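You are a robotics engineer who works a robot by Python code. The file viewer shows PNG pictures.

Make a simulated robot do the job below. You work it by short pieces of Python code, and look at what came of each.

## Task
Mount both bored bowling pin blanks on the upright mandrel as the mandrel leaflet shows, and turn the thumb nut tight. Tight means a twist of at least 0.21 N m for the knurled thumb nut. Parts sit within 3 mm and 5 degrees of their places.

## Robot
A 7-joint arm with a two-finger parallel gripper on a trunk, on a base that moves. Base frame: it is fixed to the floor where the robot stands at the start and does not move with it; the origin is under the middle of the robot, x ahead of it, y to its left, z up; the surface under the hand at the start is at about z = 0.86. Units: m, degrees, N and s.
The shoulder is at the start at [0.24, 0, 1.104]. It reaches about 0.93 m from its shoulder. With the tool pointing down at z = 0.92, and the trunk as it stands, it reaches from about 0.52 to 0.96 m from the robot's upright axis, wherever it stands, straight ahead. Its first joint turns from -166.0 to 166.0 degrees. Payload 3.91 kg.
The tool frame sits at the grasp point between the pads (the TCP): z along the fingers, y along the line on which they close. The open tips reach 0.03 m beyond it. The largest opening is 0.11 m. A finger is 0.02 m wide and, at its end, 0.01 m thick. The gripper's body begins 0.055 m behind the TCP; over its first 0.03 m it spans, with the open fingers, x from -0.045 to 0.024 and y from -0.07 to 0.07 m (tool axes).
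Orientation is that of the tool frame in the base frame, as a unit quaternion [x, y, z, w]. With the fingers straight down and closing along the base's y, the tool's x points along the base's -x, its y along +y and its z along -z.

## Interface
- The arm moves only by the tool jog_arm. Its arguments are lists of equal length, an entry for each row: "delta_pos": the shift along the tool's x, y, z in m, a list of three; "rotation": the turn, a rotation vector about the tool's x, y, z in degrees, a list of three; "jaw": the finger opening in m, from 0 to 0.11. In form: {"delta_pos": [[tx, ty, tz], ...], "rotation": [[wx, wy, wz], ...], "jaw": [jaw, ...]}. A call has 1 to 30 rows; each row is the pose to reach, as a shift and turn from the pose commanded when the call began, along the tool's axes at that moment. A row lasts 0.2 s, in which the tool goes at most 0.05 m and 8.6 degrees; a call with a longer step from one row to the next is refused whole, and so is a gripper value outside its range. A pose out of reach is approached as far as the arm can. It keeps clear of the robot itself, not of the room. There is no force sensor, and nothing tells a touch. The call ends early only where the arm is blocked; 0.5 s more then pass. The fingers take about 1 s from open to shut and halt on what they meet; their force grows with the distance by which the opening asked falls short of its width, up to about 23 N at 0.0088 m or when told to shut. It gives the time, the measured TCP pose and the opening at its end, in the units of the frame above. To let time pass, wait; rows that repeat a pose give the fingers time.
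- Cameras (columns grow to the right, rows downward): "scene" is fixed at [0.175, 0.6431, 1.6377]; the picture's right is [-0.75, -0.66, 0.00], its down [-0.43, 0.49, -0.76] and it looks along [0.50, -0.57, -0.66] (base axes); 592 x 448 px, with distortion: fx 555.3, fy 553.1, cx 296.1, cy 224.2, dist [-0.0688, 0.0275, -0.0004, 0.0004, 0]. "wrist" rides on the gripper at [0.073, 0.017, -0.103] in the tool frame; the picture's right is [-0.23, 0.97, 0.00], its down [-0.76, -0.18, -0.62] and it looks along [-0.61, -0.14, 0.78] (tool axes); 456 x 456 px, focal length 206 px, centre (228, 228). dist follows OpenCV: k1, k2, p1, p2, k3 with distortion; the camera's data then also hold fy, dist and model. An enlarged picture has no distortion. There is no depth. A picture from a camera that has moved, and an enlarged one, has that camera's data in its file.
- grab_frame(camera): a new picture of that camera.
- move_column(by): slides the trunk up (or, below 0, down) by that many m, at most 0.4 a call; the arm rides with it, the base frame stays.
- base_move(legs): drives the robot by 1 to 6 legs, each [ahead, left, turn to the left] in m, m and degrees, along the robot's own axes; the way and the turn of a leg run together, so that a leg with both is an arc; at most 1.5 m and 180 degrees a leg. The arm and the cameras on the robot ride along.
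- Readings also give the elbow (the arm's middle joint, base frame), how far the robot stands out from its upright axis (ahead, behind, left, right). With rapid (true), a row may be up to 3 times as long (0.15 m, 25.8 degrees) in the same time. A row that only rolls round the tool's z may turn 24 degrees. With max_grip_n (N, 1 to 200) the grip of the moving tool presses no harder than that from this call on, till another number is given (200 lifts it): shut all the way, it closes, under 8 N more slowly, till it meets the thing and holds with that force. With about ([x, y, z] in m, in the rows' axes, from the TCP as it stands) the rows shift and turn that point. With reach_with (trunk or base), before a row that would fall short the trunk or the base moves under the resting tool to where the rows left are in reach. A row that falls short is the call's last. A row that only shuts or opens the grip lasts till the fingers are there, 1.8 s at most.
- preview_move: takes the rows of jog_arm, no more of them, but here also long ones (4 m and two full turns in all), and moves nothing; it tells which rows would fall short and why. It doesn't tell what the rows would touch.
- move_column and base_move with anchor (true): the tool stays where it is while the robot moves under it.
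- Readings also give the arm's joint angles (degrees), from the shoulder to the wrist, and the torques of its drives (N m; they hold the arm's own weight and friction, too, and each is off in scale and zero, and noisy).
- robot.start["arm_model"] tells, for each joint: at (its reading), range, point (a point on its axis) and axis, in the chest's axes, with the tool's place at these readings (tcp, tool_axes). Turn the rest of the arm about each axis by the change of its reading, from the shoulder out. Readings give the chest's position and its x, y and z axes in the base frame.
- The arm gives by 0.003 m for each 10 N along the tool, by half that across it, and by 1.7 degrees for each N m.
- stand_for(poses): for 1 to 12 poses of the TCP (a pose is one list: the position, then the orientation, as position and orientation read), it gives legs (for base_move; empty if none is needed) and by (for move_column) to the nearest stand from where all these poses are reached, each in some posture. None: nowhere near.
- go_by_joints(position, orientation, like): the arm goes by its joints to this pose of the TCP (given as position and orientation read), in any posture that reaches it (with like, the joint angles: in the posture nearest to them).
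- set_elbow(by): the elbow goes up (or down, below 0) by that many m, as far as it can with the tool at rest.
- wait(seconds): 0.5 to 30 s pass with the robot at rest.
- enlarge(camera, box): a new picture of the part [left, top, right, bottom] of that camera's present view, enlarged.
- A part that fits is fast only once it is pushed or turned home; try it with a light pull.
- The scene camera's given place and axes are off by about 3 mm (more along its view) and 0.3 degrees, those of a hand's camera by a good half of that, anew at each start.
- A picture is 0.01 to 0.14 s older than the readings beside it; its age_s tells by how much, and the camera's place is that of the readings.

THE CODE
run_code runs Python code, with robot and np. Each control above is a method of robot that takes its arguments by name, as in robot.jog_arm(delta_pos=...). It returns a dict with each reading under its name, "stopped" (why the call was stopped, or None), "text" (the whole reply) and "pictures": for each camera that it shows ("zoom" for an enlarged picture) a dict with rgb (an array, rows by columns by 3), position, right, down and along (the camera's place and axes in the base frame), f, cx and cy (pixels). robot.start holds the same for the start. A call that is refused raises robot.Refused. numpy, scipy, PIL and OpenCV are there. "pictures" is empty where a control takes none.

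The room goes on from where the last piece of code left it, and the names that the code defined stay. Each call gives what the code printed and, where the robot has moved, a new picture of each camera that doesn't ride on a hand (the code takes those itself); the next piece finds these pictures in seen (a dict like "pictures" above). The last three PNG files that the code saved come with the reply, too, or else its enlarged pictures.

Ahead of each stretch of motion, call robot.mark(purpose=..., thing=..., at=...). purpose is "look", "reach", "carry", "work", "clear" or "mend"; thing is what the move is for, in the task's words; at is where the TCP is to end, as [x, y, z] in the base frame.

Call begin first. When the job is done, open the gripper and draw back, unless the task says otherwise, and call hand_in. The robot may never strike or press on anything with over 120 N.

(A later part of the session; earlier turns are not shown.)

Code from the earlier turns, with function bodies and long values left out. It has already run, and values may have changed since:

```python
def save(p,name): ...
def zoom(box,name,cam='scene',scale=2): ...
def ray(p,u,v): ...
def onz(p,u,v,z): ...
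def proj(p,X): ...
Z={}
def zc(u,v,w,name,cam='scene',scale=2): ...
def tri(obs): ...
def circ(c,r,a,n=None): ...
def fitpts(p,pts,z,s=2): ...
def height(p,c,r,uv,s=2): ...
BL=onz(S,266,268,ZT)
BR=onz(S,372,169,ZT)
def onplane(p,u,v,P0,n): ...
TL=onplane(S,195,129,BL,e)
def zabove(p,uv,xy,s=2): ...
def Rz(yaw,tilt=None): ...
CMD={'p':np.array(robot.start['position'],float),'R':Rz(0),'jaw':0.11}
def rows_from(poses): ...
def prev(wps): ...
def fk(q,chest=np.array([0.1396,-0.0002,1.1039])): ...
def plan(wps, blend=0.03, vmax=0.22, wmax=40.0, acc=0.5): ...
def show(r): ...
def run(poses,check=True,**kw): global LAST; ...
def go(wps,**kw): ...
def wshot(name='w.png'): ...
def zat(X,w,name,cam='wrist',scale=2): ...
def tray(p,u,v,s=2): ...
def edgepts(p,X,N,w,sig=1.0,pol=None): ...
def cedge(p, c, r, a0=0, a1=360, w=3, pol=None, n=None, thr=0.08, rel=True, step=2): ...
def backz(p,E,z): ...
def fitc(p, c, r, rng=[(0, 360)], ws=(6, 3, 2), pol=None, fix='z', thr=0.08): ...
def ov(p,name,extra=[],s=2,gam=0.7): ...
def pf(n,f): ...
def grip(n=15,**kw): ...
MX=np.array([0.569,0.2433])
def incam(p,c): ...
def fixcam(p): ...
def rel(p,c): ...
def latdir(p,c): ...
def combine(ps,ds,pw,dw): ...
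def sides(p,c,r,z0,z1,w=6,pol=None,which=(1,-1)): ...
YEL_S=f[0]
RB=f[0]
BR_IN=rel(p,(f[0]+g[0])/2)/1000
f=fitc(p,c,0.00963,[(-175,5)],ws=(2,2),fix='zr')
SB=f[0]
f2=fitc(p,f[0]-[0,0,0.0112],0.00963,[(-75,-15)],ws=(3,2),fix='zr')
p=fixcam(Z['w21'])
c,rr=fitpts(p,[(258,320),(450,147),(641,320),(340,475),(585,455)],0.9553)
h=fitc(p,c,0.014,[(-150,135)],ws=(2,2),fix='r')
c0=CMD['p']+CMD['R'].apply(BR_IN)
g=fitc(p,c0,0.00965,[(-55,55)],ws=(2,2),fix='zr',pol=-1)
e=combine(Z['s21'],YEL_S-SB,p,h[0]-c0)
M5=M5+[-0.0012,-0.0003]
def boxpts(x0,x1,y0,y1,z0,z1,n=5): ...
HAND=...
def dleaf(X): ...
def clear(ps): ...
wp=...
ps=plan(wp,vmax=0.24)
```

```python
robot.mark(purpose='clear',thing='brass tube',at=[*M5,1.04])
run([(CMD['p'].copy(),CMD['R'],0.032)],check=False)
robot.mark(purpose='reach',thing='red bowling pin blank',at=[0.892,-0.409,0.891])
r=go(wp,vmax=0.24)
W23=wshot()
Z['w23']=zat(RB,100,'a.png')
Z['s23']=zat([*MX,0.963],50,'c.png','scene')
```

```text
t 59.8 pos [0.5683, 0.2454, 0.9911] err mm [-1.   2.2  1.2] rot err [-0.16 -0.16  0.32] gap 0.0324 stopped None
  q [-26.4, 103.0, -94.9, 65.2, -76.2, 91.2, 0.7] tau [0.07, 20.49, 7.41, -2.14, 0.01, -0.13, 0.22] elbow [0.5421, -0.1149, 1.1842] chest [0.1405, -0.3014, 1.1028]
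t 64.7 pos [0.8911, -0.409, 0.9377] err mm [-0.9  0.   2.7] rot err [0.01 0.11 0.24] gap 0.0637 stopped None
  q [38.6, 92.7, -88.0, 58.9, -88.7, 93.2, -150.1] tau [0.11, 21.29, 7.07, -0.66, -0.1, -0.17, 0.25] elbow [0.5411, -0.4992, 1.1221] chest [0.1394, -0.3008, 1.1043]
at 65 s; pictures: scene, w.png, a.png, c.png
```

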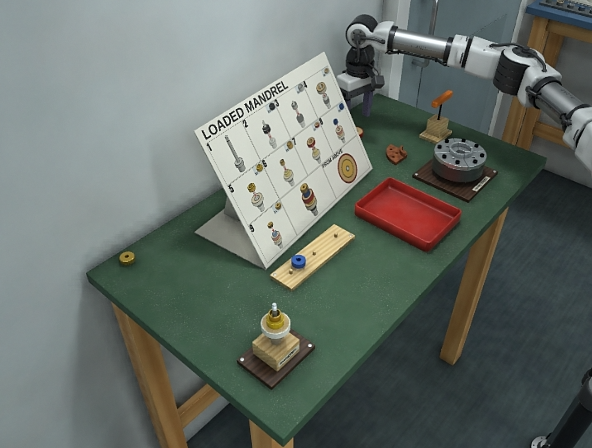

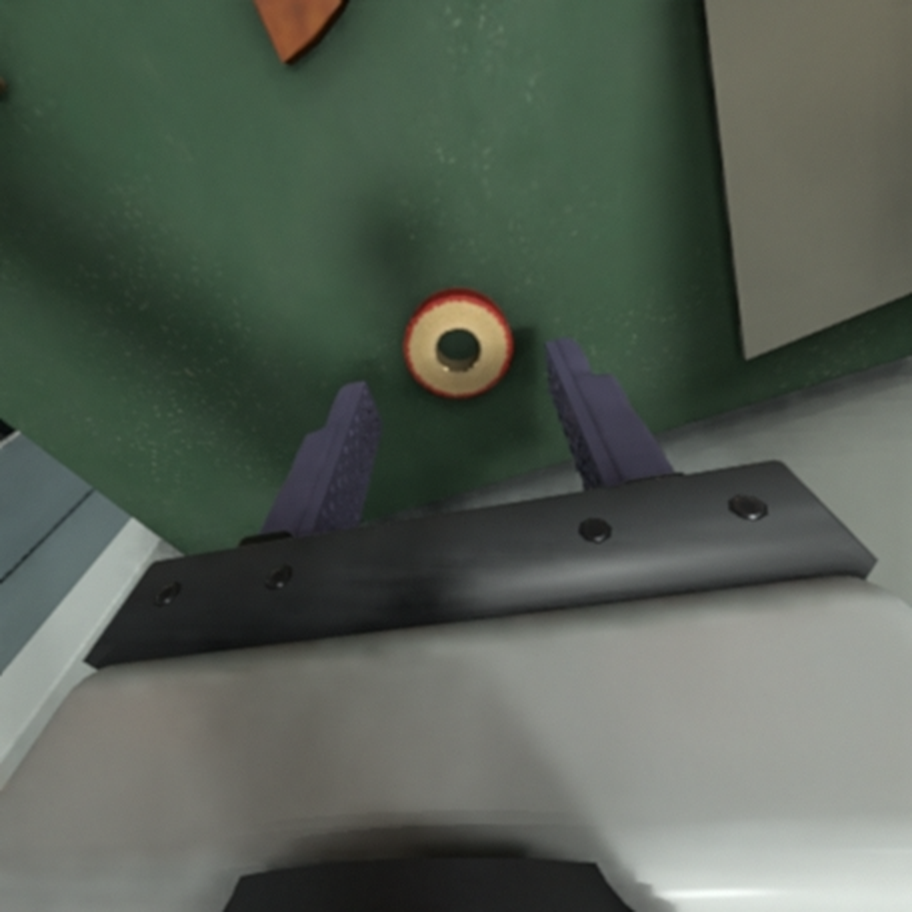

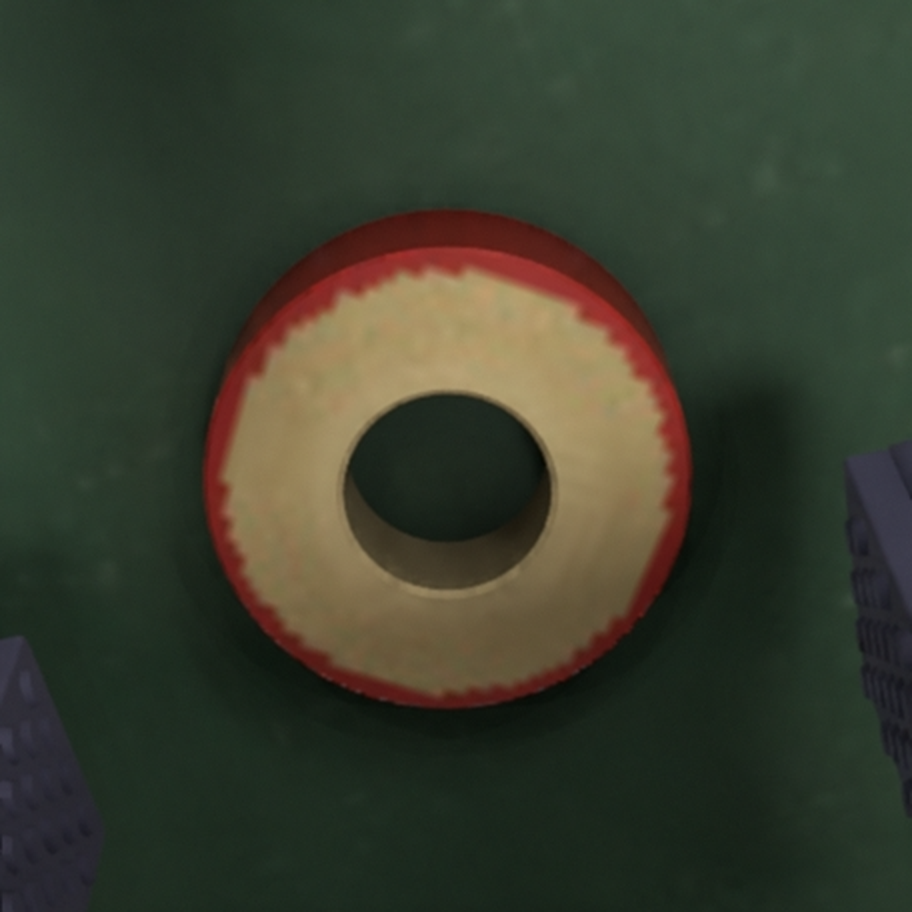

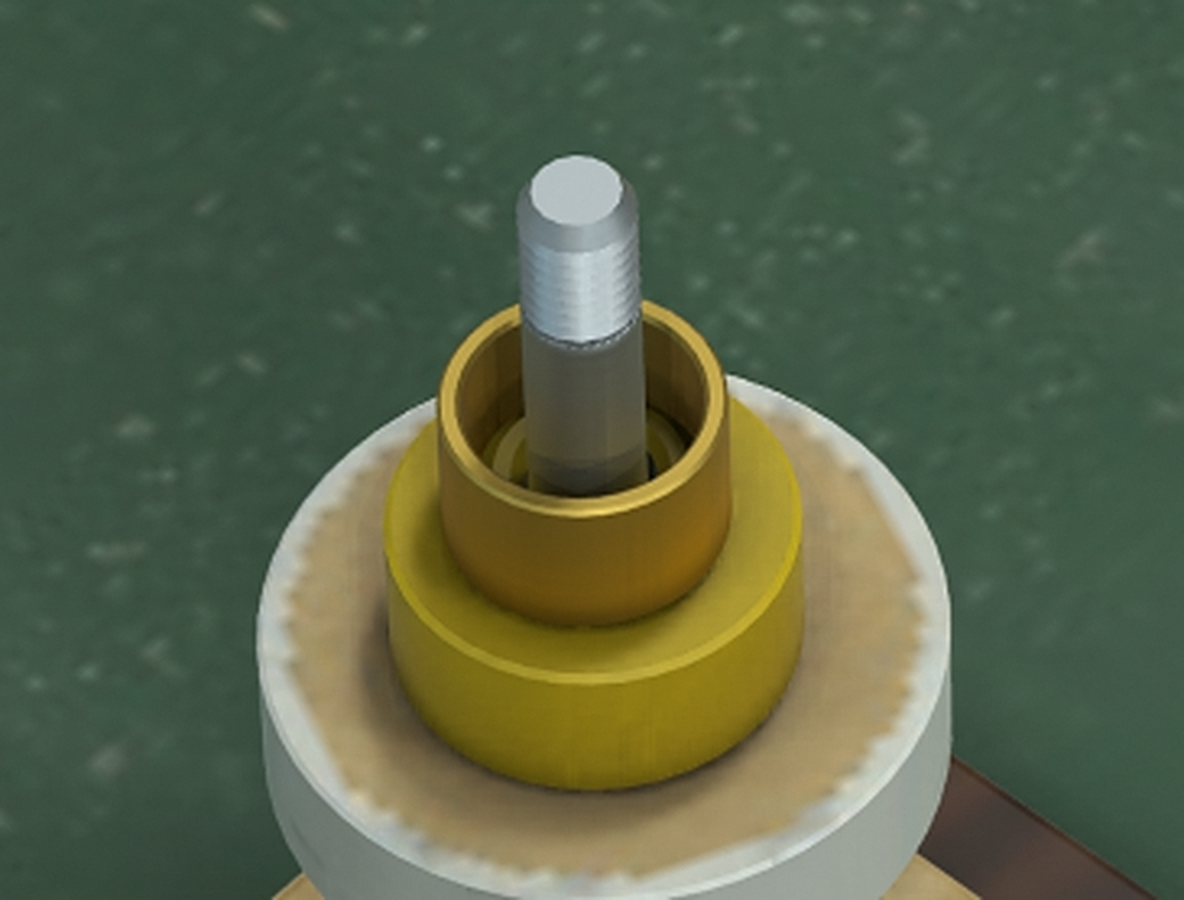

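```python
p=Z['s23']
c,rr=fitpts(p,[(437,410),(500,310),(660,306),(728,400),(582,518)],0.9673);f=fitc(p,c,rr,[(-150,150)],ws=(2,2),fix='z',pol=-1);pf('s brass',f);BRS_S=f[0]
print('bottom',height(p,f[0],f[1],(585,627)))
p=fixcam(Z['w23'])
c,rr=fitpts(p,[(204,475),(447,247),(691,475),(447,709)],0.8693);f=fitc(p,c,rr,ws=(2,2));pf('outer',f);print(rel(p,f[0]))
f=fitc(p,f[0],0.0233,ws=(2,2),fix='r');pf('outer',f);print(rel(p,f[0]))
g=fitc(p,f[0],0.01,ws=(3,2),pol=1);pf('inner',g);print(rel(p,g[0]))
print('h',f[0][2]-height(p,f[0],f[1],(447,209)))
d=rel(p,f[0])/1000
assert np.hypot(d[0],d[1])<0.005 and abs(d[2]-0.067)<0.004
tgt=CMD['p']+CMD['R'].apply([d[0],d[1],d[2]-0.022])
ps=plan([dict(p=tgt,v=0.07)]);ps.append((tgt,CMD['R'],0.0))
r=run(ps,max_grip_n=15)
Z['w24']=zat(RB,100,'a.png')
p=fixcam(Z['w24'])
f=fitc(p,CMD['p']-[0,0,0.022],0.0233,[(-55,55),(125,235)],ws=(8,4,2),pol=-1,fix='r');pf('outer',f);print(rel(p,f[0]))
g=fitc(p,f[0],0.01,ws=(3,2),pol=1,fix='z');pf('inner',g);print(rel(p,g[0]))
h=fitc(p,f[0]-[0,0,0.0112],0.0233,[(-50,50)],ws=(4,2),fix='zr');pf('bot',h);print(rel(p,h[0]))
ov(p,'a.png')
```

```text
s brass [569.37 243.08 967.3 ] D 19.23 res 0.029 112
bottom 0.9559709704314884
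outer [ 893.64 -409.65  869.3 ] D 45.95 res 0.029 176
[-1.73 -0.36 65.7 ]
outer [ 894.64 -410.06  866.89] D 46.6 res 0.034 177
[-2.78 -0.58 68.11]
inner [ 894.51 -410.03  866.89] D 19.9 res 0.016 180
[-2.65 -0.58 68.11]
h 0.010977873674523964
t 67.2 pos [0.896, -0.4088, 0.8915] err mm [1.4 1.3 2.6] rot err [ 0.11 -0.01  0.24] gap 0.046 stopped None
  q [38.1, 89.3, -90.1, 58.0, -90.5, 89.6, -150.5] tau [0.1, 21.69, 7.11, -0.45, 0.02, -0.06, 0.23] elbow [0.5443, -0.4938, 1.0956] chest [0.1395, -0.3008, 1.1042]
outer [ 893.92 -410.06  867.17] D 46.6 res 0.02 109
[ 0.7  -0.13 21.72]
inner [ 893.76 -409.99  867.17] D 19.91 res 0.009 180
[ 0.87 -0.09 21.72]
bot [ 894.03 -410.09  855.97] D 46.6 res 0.016 50
[ 0.6  -0.14 32.92]
at 67 s; pictures: scene, a.png
```

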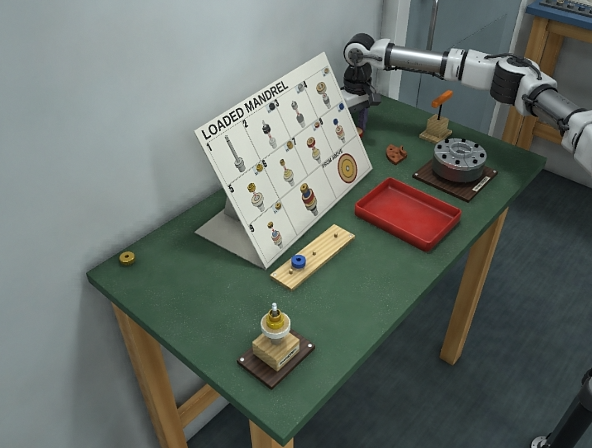

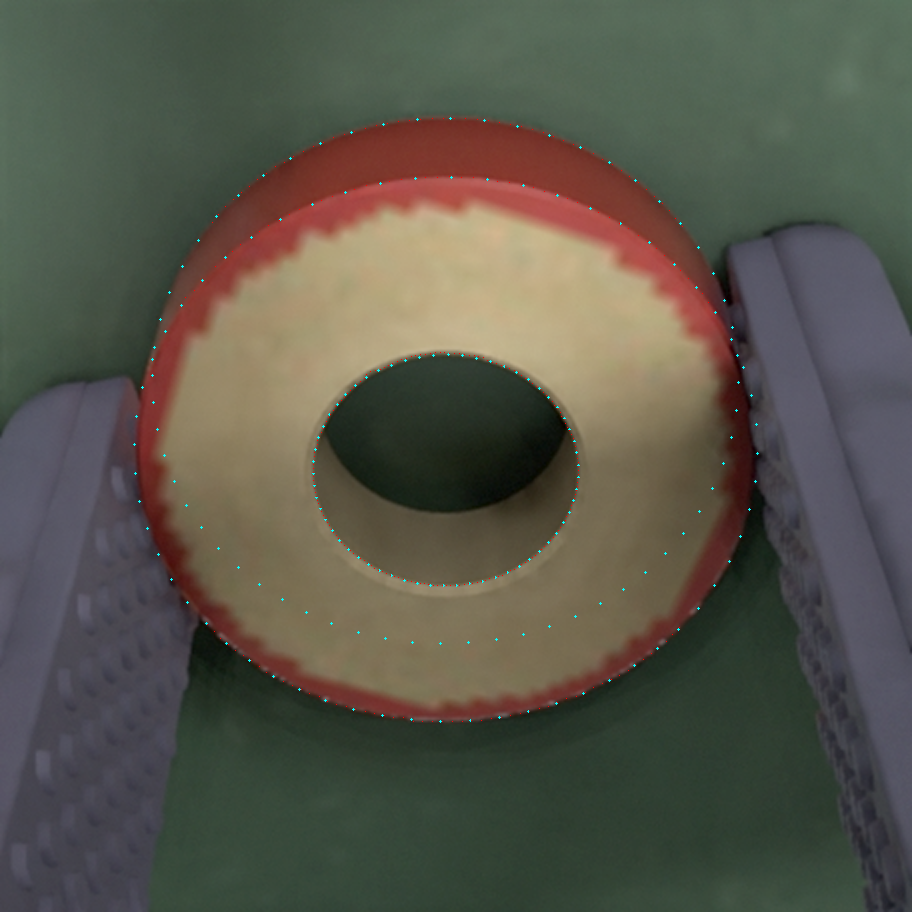

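```python
RD_IN=np.array([0.00075,-0.0001,0.0217])
robot.mark(purpose='carry',thing='red bowling pin blank',at=[0.5698,0.243,0.9895])
p0=CMD['p'].copy();M6=np.array([0.5698,0.243])
wp=[dict(p=[p0[0],p0[1],0.98],v=0.15,b=0.04),dict(p=[0.76,-0.415,1.03],R=Rz(-10),b=0.08),dict(p=[0.66,-0.15,1.052],R=Rz(-45),b=0.05),dict(p=[*M6,1.052],R=Rz(-90),b=0.018),dict(p=[*M6,1.025],v=0.07),dict(p=[*M6,1.0037],v=0.06)]
ps=plan(wp,vmax=0.24);print(len(ps));clear(ps)
r=run(ps)
Z['w25']=zat([*MX,0.975],76,'a.png')
Z['s25']=zat([*MX,0.97],60,'c.png','scene')
```

```text
26
leaflet [0.044 0.038 0.036 0.035 0.044 0.058 0.064 0.072 0.081 0.091 0.1   0.11
 0.118 0.122 0.126 0.131 0.136 0.141 0.151 0.171 0.194 0.207 0.205 0.2
 0.196 0.194] wall 0.024
t 72.8 pos [0.5672, 0.2441, 1.0043] err mm [-2.6  1.1  0.6] rot err [ 0.08 -0.08  0.16] gap 0.046 stopped None
  q [-26.7, 106.4, -98.1, 64.8, -71.9, 89.9, -0.2] tau [-0.34, 20.49, 7.18, -2.72, -0.01, -0.1, 0.23] elbow [0.5331, -0.1153, 1.2007] chest [0.1399, -0.3012, 1.1007]
at 73 s; pictures: scene, a.png, c.png
```

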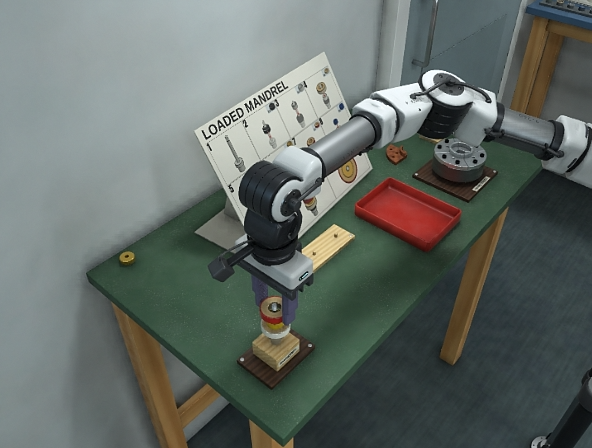

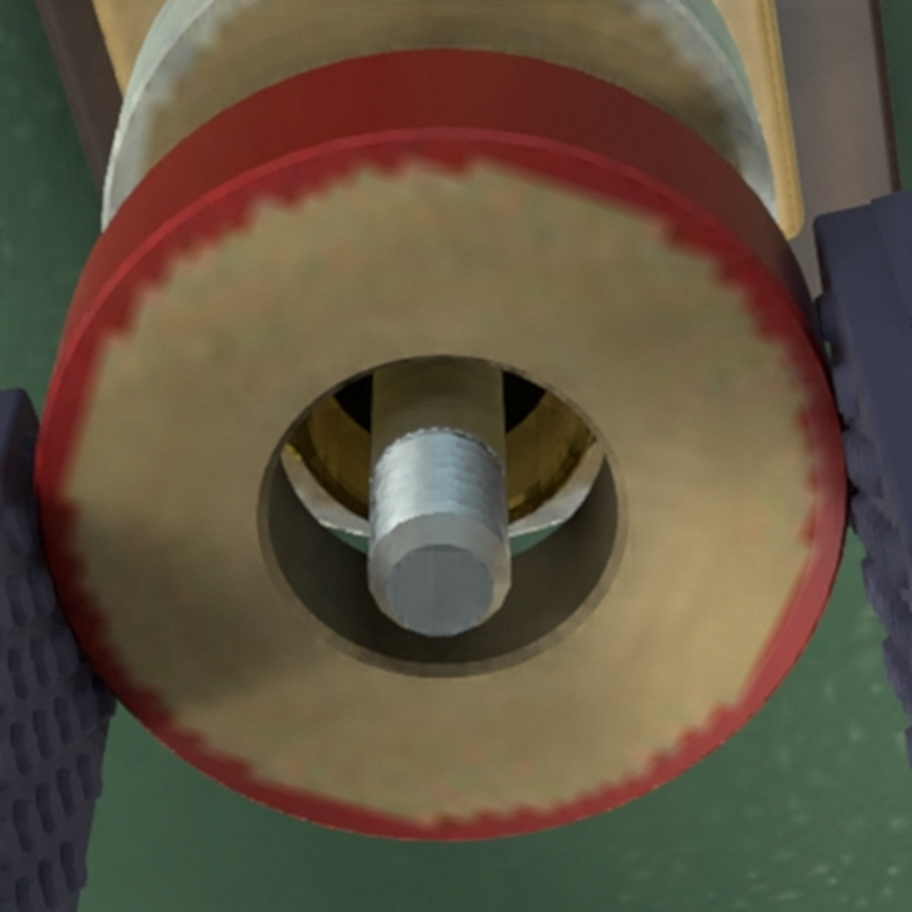

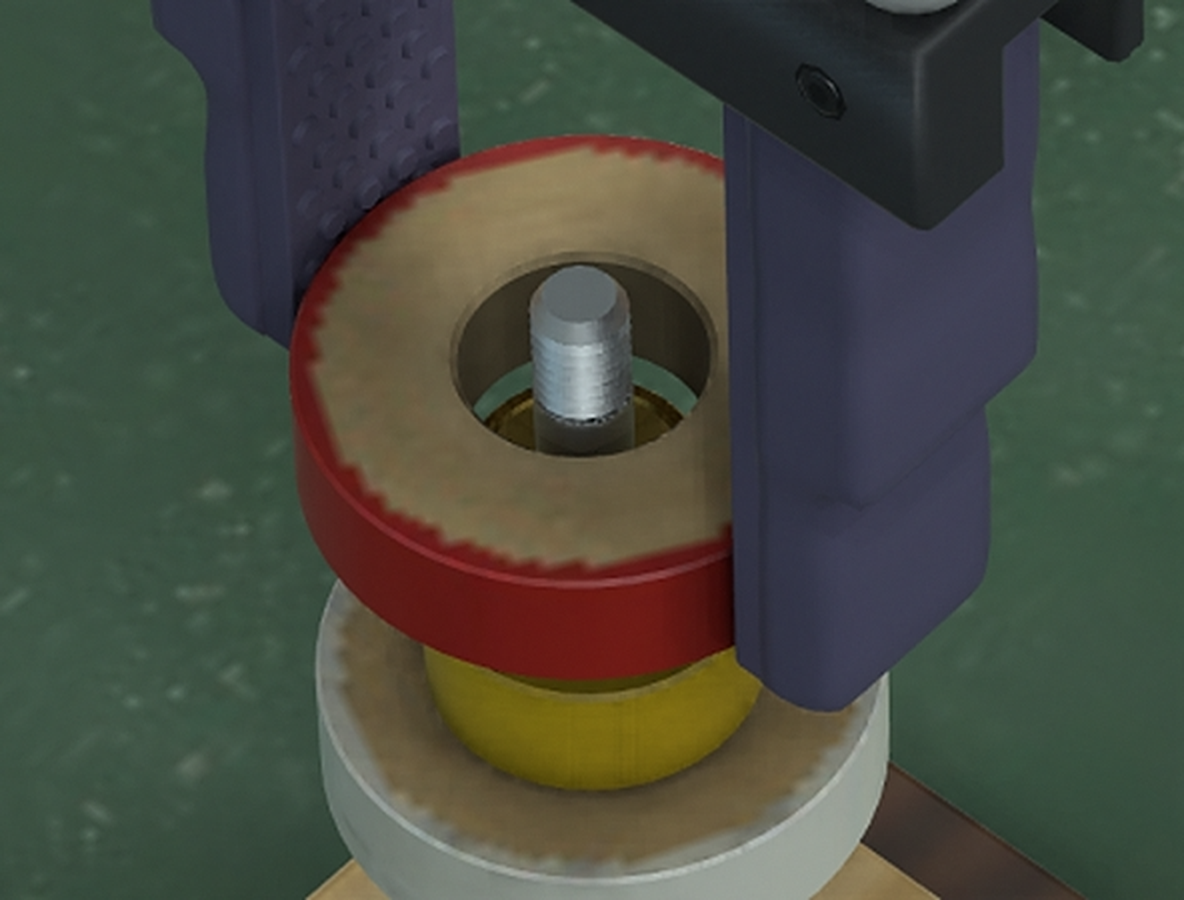

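```python
p=Z['s25']
c,rr=fitpts(p,[(456,360),(584,260),(711,355),(584,457)],0.982);g=fitc(p,c,rr,ws=(2,2),fix='z',pol=1);pf('s red bore',g)
f=fitc(p,g[0],0.0233,[(-190,25)],ws=(3,2),fix='z');pf('s red',f);SB=g[0]
ov(p,'c.png')
p=fixcam(Z['w25'])
c0=CMD['p']+CMD['R'].apply(RD_IN)
g=fitc(p,c0,0.00995,ws=(3,2),pol=1,fix='zr');pf('w bore',g);print(rel(p,g[0]))
c,rr=fitpts(p,[(296,460),(325,493),(365,518),(513,520),(555,495),(590,450)],0.9673);print(rr*2,rel(p,c))
t=fitc(p,c,0.00963,[(-150,-115),(115,150)],ws=(3,2),fix='zr',pol=1);pf('w tube',t);print(rel(p,t[0]))
ct,rr=fitpts(p,[(388,590),(440,545),(493,590),(440,635)],0.9891);print('tip',rel(p,ct),rr*2)
ov(p,'a.png')
e=combine(Z['s25'],BRS_S-SB,p,t[0]-g[0]);print((BRS_S-SB)*1000,(t[0]-g[0])*1000,e*1000)
```

```text
s red bore [568.51 243.59 982.  ] D 20.17 res 0.027 169
s red [568.63 243.41 982.  ] D 46.68 res 0.025 102
w bore [569.72 243.75 982.  ] D 19.9 res 0.012 139
[ 0.75 -0.08 21.7 ]
0.020530713467491912 [ 1.15 -0.07 36.4 ]
w tube [569.62 243.31 967.3 ] D 19.26 res 0.021 36
[ 0.31 -0.18 36.4 ]
tip [ 0.49 -0.31 14.6 ] 0.005790071163649457
[  0.85716688  -0.50450315 -14.7       ] [ -0.10270864  -0.44265862 -14.7       ] [0.0690763  0.29518877]
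at 73 s; pictures: c.png, a.png
```

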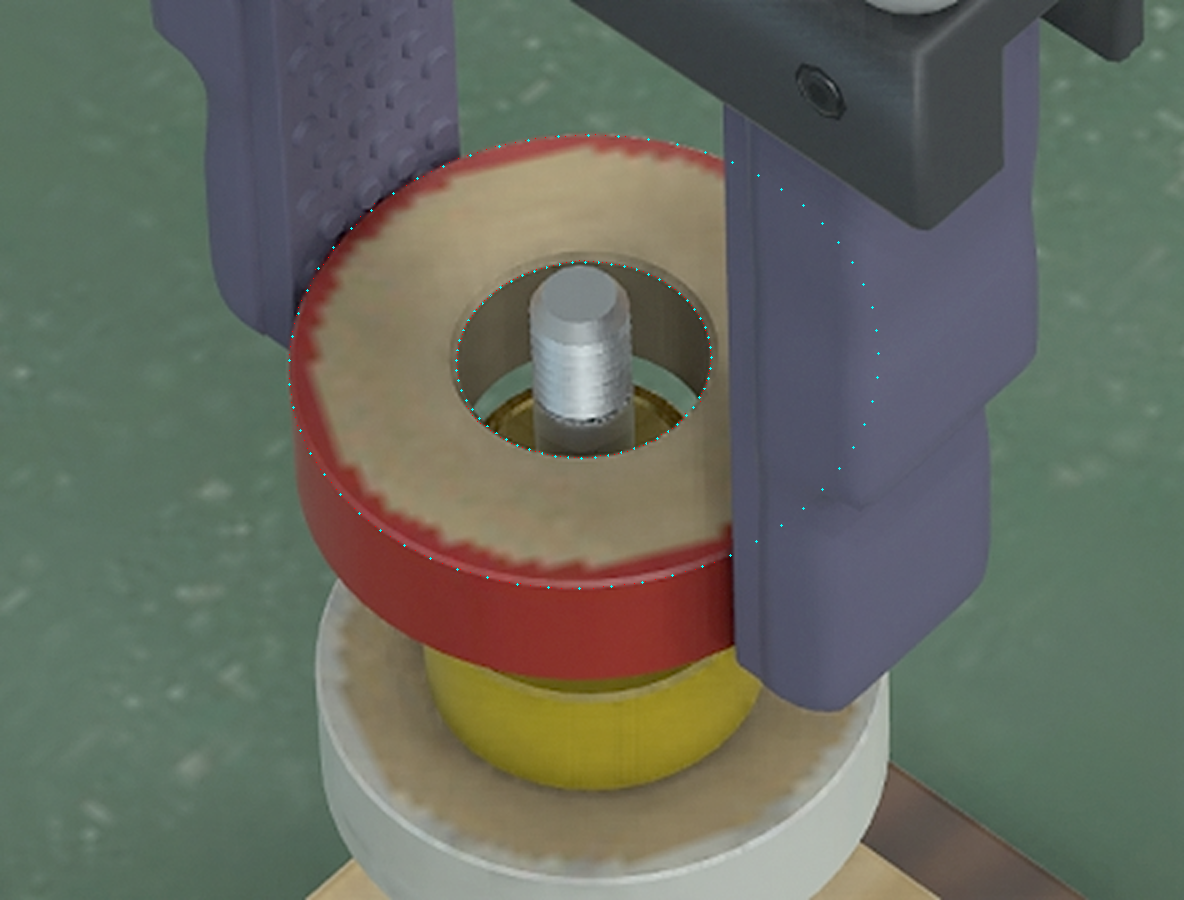

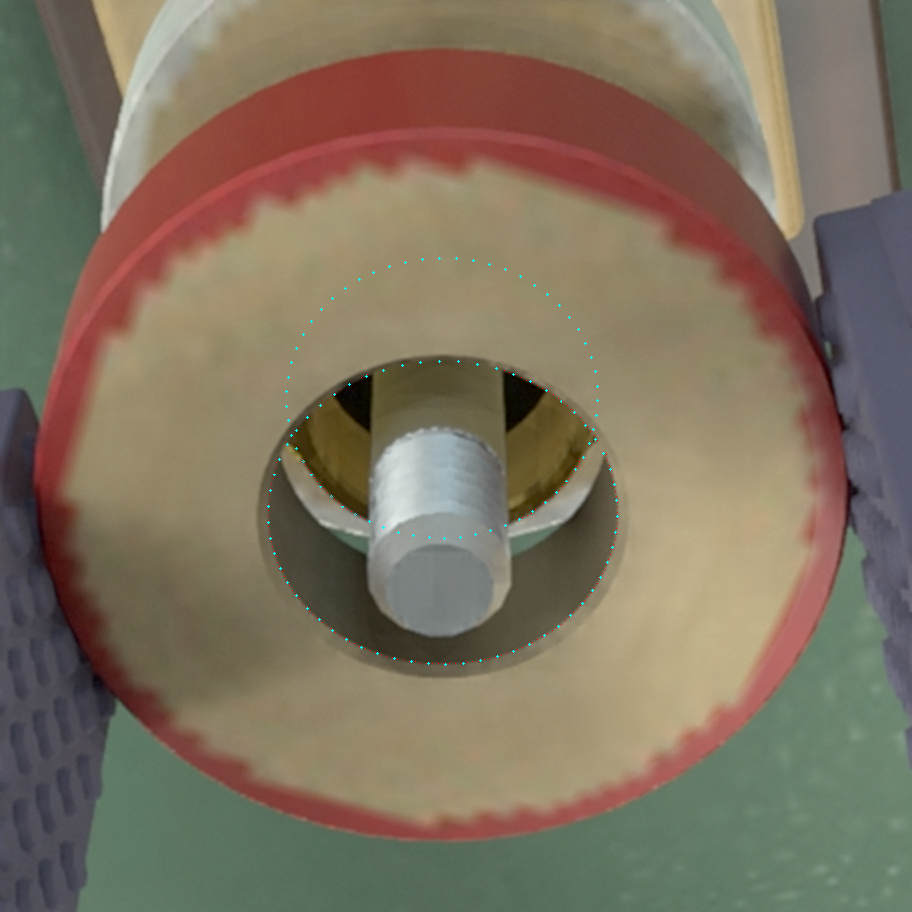

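```python
M6=M6+[0.0001,0.0002]
r=go([dict(p=[*M6,0.998],v=0.01),dict(p=[*M6,0.9884],v=0.02)])
Z['w26']=zat([*MX,0.968],100,'a.png')
Z['s26']=zat([*MX,0.963],60,'c.png','scene')
```

```text
t 74.4 pos [0.5677, 0.2434, 0.9896] err mm [-2.2  0.2  1.2] rot err [ 0.08 -0.08  0.32] gap 0.046 stopped None
  q [-26.3, 105.5, -98.7, 65.7, -72.5, 88.7, 0.1] tau [0.37, 19.66, 7.06, -2.19, 0.02, -0.11, 0.26] elbow [0.5338, -0.1153, 1.194] chest [0.1398, -0.3013, 1.1007]
at 74 s; pictures: scene, a.png, c.png
```

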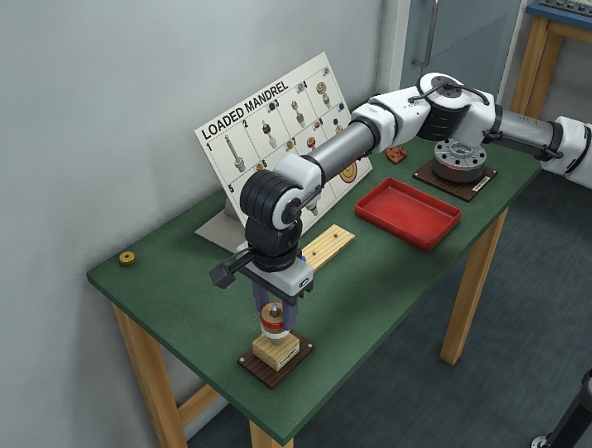

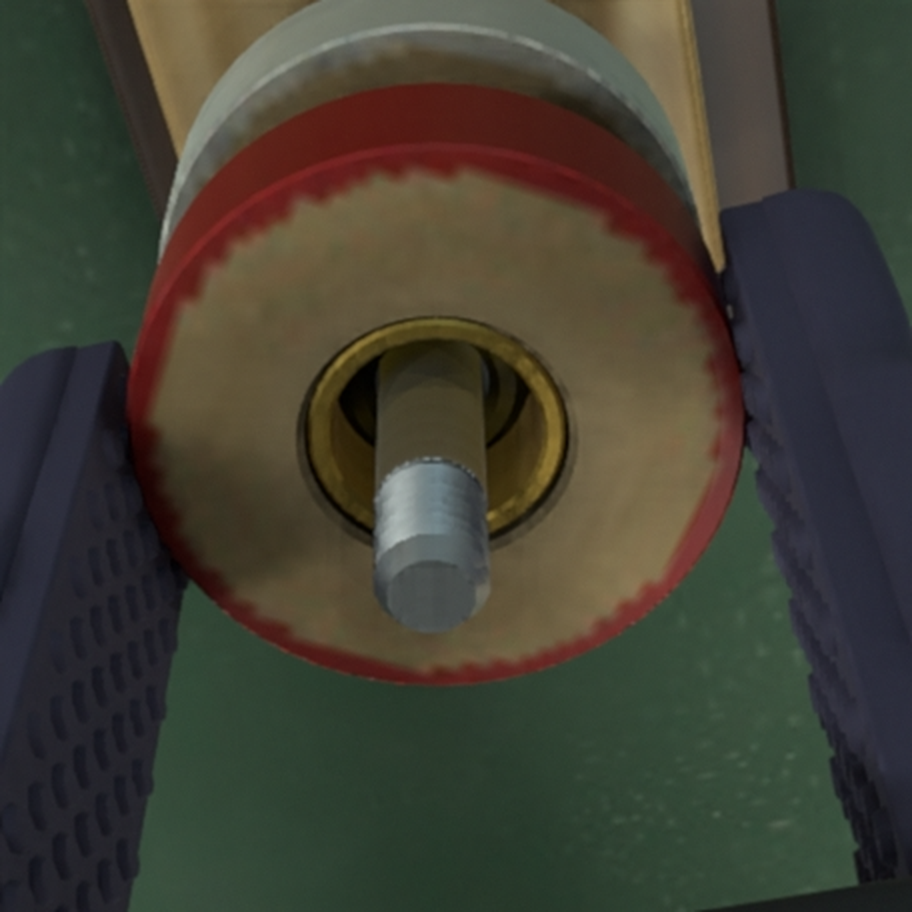

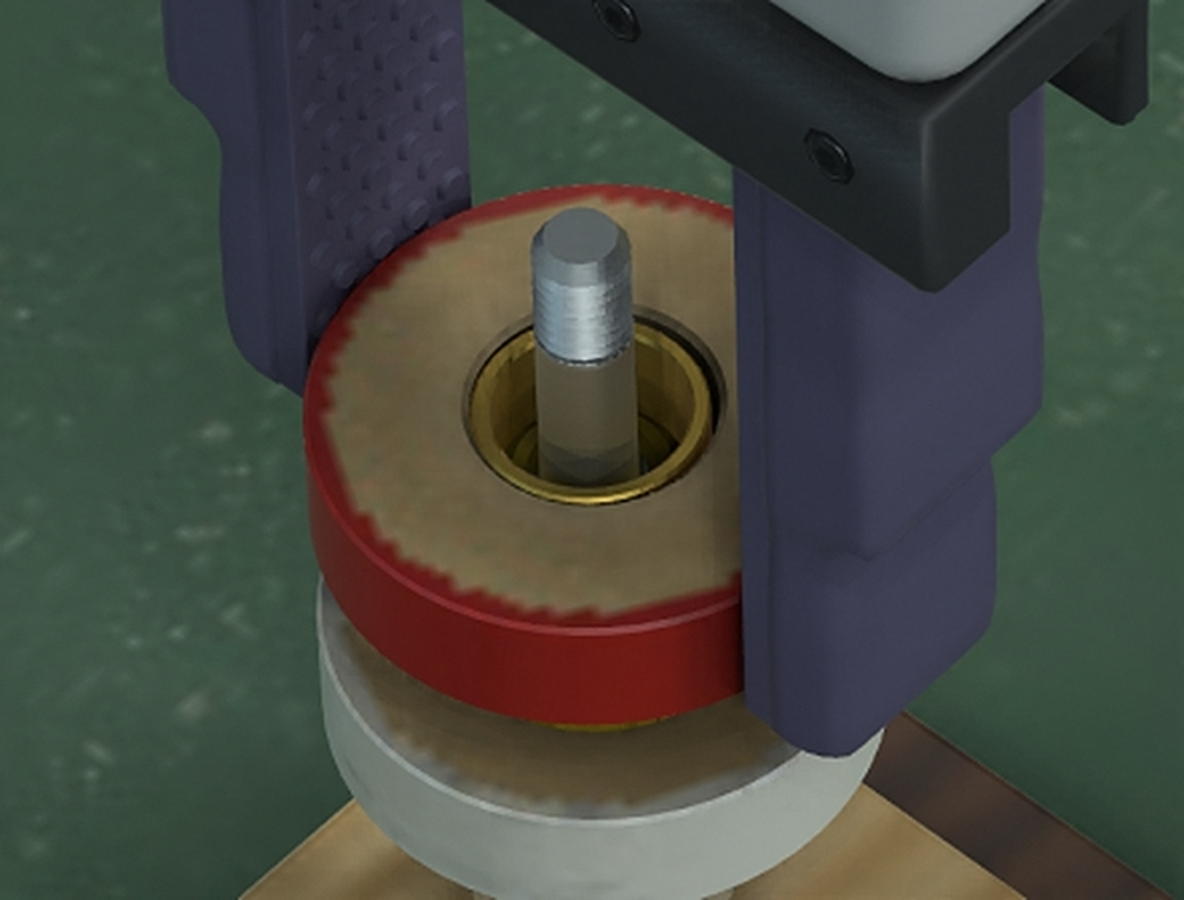

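```python
BB=fitpts(Z['blue'],[(394,322),(608,167),(823,322),(608,468)],0.882)[0];print(BB)
robot.mark(purpose='clear',thing='red bowling pin blank',at=[*M6,1.04])
run([(CMD['p'].copy(),CMD['R'],0.056)],check=False)
robot.mark(purpose='reach',thing='blue bushing',at=[0.677,0.063,0.904])
wp=[dict(p=[*M6,1.05],v=0.15,b=0.02),dict(p=[0.61,0.17,1.04],b=0.04),dict(p=[0.6775,0.0628,0.985],b=0.025,jaw=0.042),dict(p=[0.6775,0.0628,0.935])]
ps=plan(wp);clear(ps);r=run(ps)
Z['w27']=zat(BB,76,'a.png')
Z['s27']=zat([*MX,0.963],60,'c.png','scene')
```

```text
[0.67604007 0.06296454 0.882     ]
t 75.1 pos [0.5684, 0.244, 0.9893] err mm [-1.5  0.8  0.9] rot err [ 0.08 -0.08  0.32] gap 0.0558 stopped None
  q [-26.3, 105.4, -98.7, 65.8, -72.5, 88.6, 0.2] tau [0.1, 20.69, 7.4, -2.72, -0.01, -0.08, 0.18] elbow [0.5338, -0.1153, 1.194] chest [0.1398, -0.3013, 1.1006]
leaflet [0.192 0.201 0.198 0.163 0.127 0.095 0.068 0.043 0.028 0.023] wall 0.239
t 77.5 pos [0.6786, 0.063, 0.9356] err mm [1.1 0.2 0.6] rot err [-0.24 -0.08  0.16] gap 0.0421 stopped None
  q [2.8, 103.3, -98.6, 86.8, -76.2, 82.7, -8.4] tau [-0.1, 18.41, 8.38, -2.6, -0.02, -0.1, 0.28] elbow [0.5948, -0.285, 1.1775] chest [0.1399, -0.3013, 1.1007]
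at 78 s; pictures: scene, a.png, c.png
```

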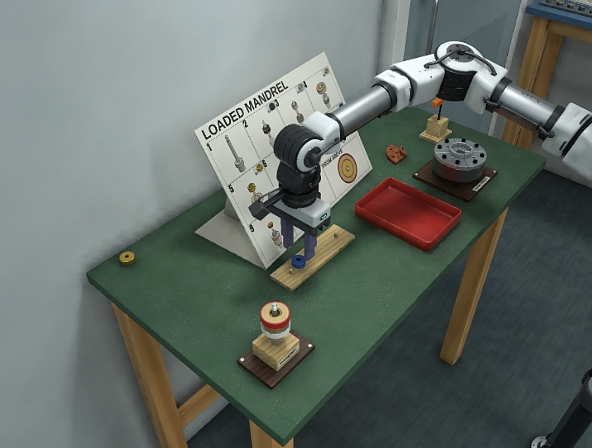

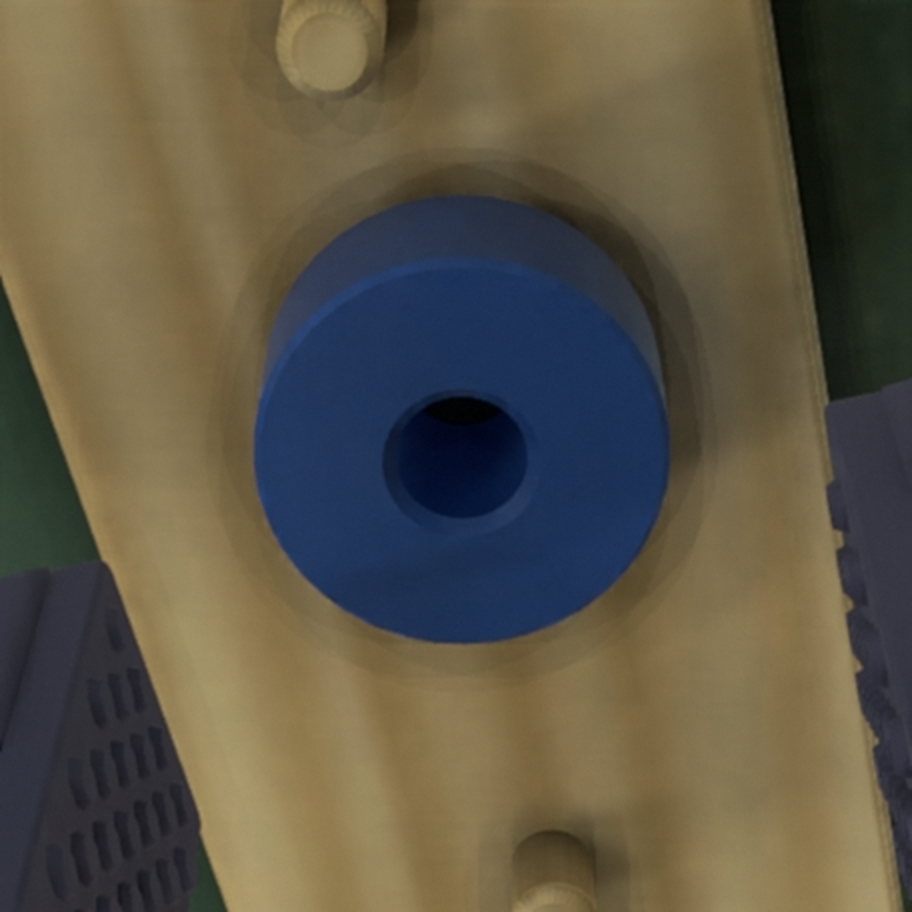

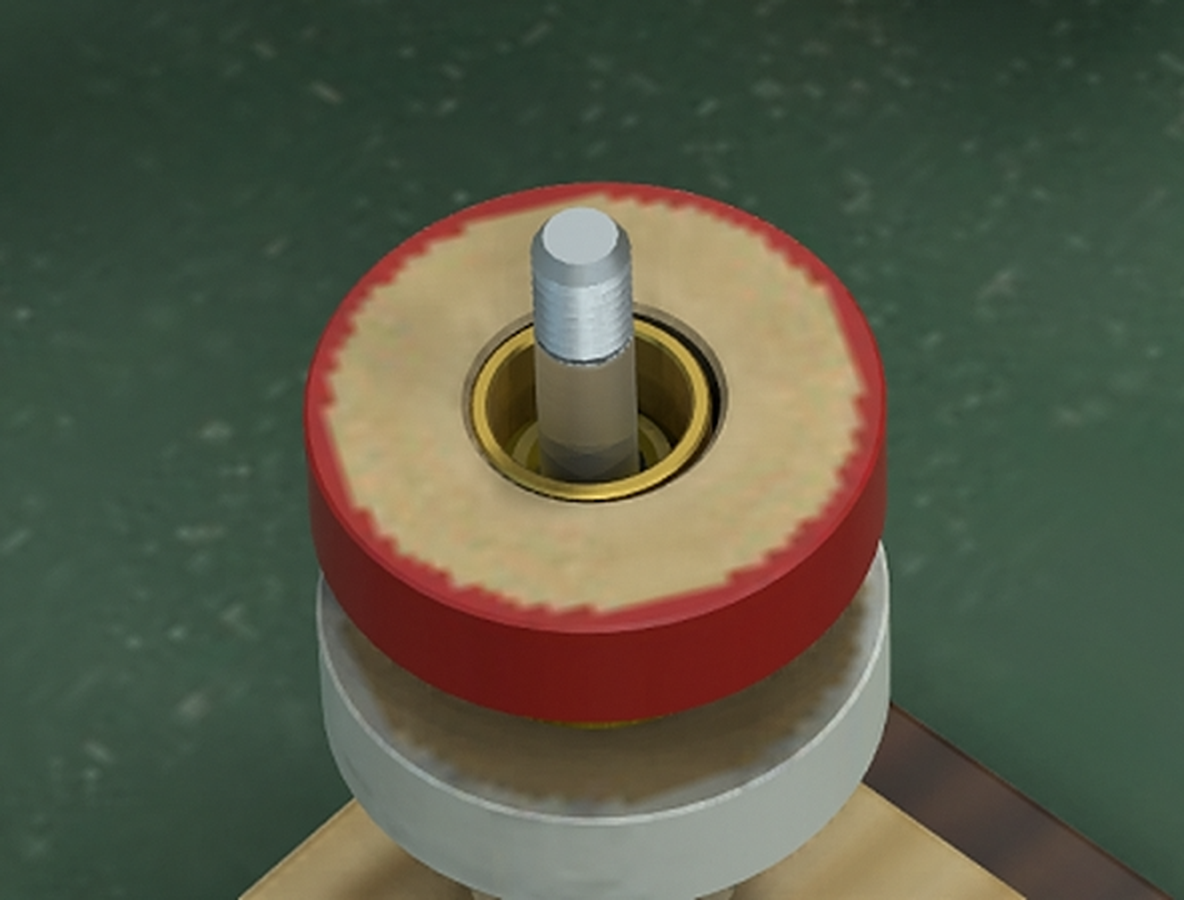

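```python
p=fixcam(Z['w27'])
c,rr=fitpts(p,[(254,455),(462,258),(670,455),(462,643)],0.882);print(c,rr*2,rel(p,c))
f=fitc(p,c,0.014,[(70,290)],ws=(2,2),fix='r');pf('outer',f);print(rel(p,f[0]))
d=rel(p,f[0])/1000
assert np.hypot(d[0],d[1])<0.004 and abs(d[2]-0.053)<0.003
tgt=CMD['p']+CMD['R'].apply([d[0],d[1],d[2]-0.0222])
ps=plan([dict(p=tgt,v=0.07)]);ps.append((tgt,CMD['R'],0.0))
r=run(ps,max_grip_n=12)
Z['w28']=zat(BB,76,'a.png')
p=fixcam(Z['w28'])
f=fitc(p,CMD['p']-[0,0,0.0222],0.014,[(-55,55),(130,230)],ws=(10,4,2),fix='zr');pf('outer',f);print(rel(p,f[0]))
g=fitc(p,f[0]-[0,0,0.0004],0.0044,ws=(3,2),pol=1,fix='z');pf('inner',g);print(rel(p,g[0]))
h=fitc(p,f[0]-[0,0,0.011],0.014,[(-50,50)],ws=(4,2),fix='zr');pf('bot',h);print(rel(p,h[0]))
ov(p,'a.png')
```

```text
[0.67560879 0.06385311 0.882     ] 0.027784688624607562 [ 1.05 -1.89 53.  ]
outer [675.52  63.54 881.26] D 28.0 res 0.019 110
[ 0.74 -1.98 53.74]
t 79.6 pos [0.6748, 0.0654, 0.9053] err mm [-0.7  1.9  1.8] rot err [-0.24 -0.08  0.16] gap 0.0269 stopped None
  q [2.2, 101.1, -100.7, 87.3, -78.4, 80.4, -7.5] tau [0.02, 18.33, 8.56, -2.13, 0.01, -0.1, 0.24] elbow [0.5912, -0.2824, 1.1625] chest [0.1399, -0.3013, 1.1007]
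outer [675.4   62.51 881.26] D 28.0 res 0.078 105
[-1.03 -0.12 22.2 ]
inner [675.3   62.43 880.86] D 8.78 res 0.013 180
[-1.11 -0.22 22.6 ]
bot [675.3   62.42 870.26] D 28.0 res 0.015 50
[-1.12 -0.22 33.2 ]
at 80 s; pictures: scene, a.png
```

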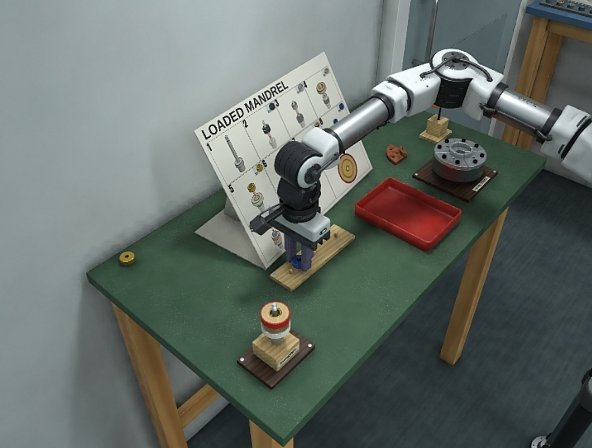

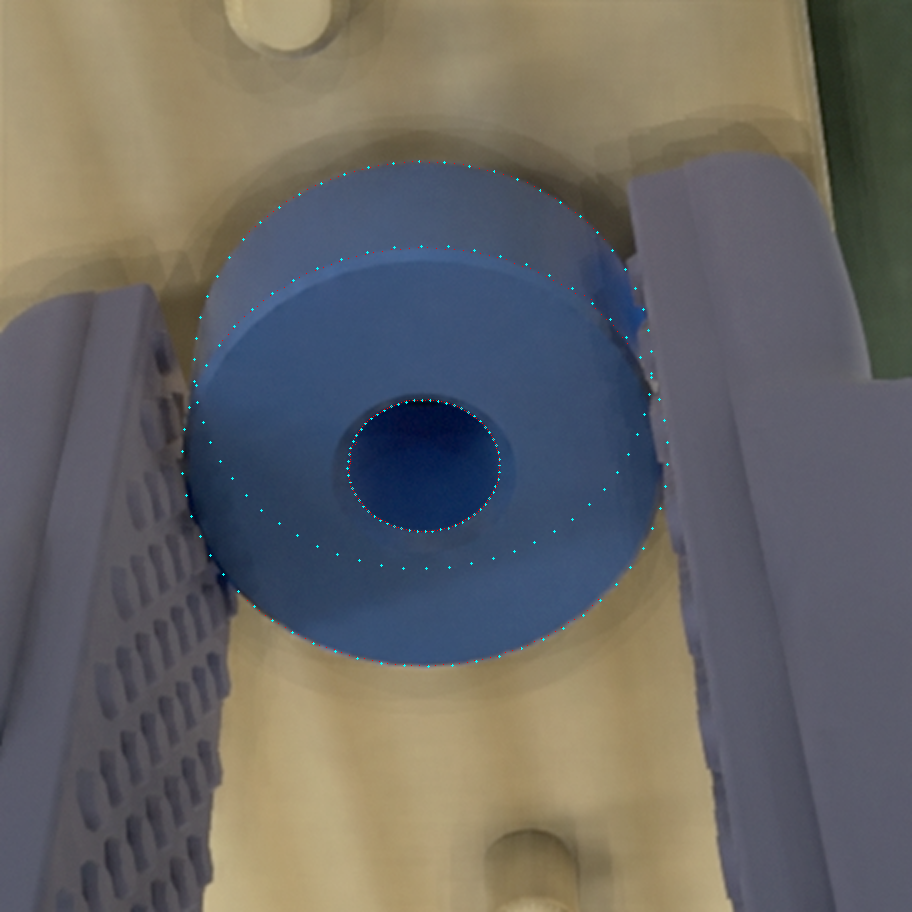

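```python
BL_IN=np.array([-0.0011,-0.0002,0.0226])
robot.mark(purpose='carry',thing='blue bushing',at=[0.5698,0.245,1.001])
p0=CMD['p'].copy();M7=np.array([0.5697,0.2450])
r=go([dict(p=p0+[0,0,0.07],v=0.12,b=0.04),dict(p=[0.605,0.185,1.054],b=0.03),dict(p=[*M7,1.052],b=0.012),dict(p=[*M7,1.031],v=0.06)])
Z['w29']=zat([*MX,0.99],90,'a.png')
Z['s29']=zat([*MX,0.988],60,'c.png','scene')
```

```text
t 82.6 pos [0.57, 0.2459, 1.0314] err mm [0.3 0.9 0.4] rot err [-0.24 -0.08  0.16] gap 0.0269 stopped None
  q [-27.7, 107.8, -96.6, 61.9, -71.4, 93.0, -1.4] tau [0.08, 20.68, 7.3, -2.59, 0.05, -0.02, 0.19] elbow [0.5278, -0.1126, 1.2072] chest [0.1399, -0.3013, 1.1007]
at 83 s; pictures: scene, a.png, c.png
```

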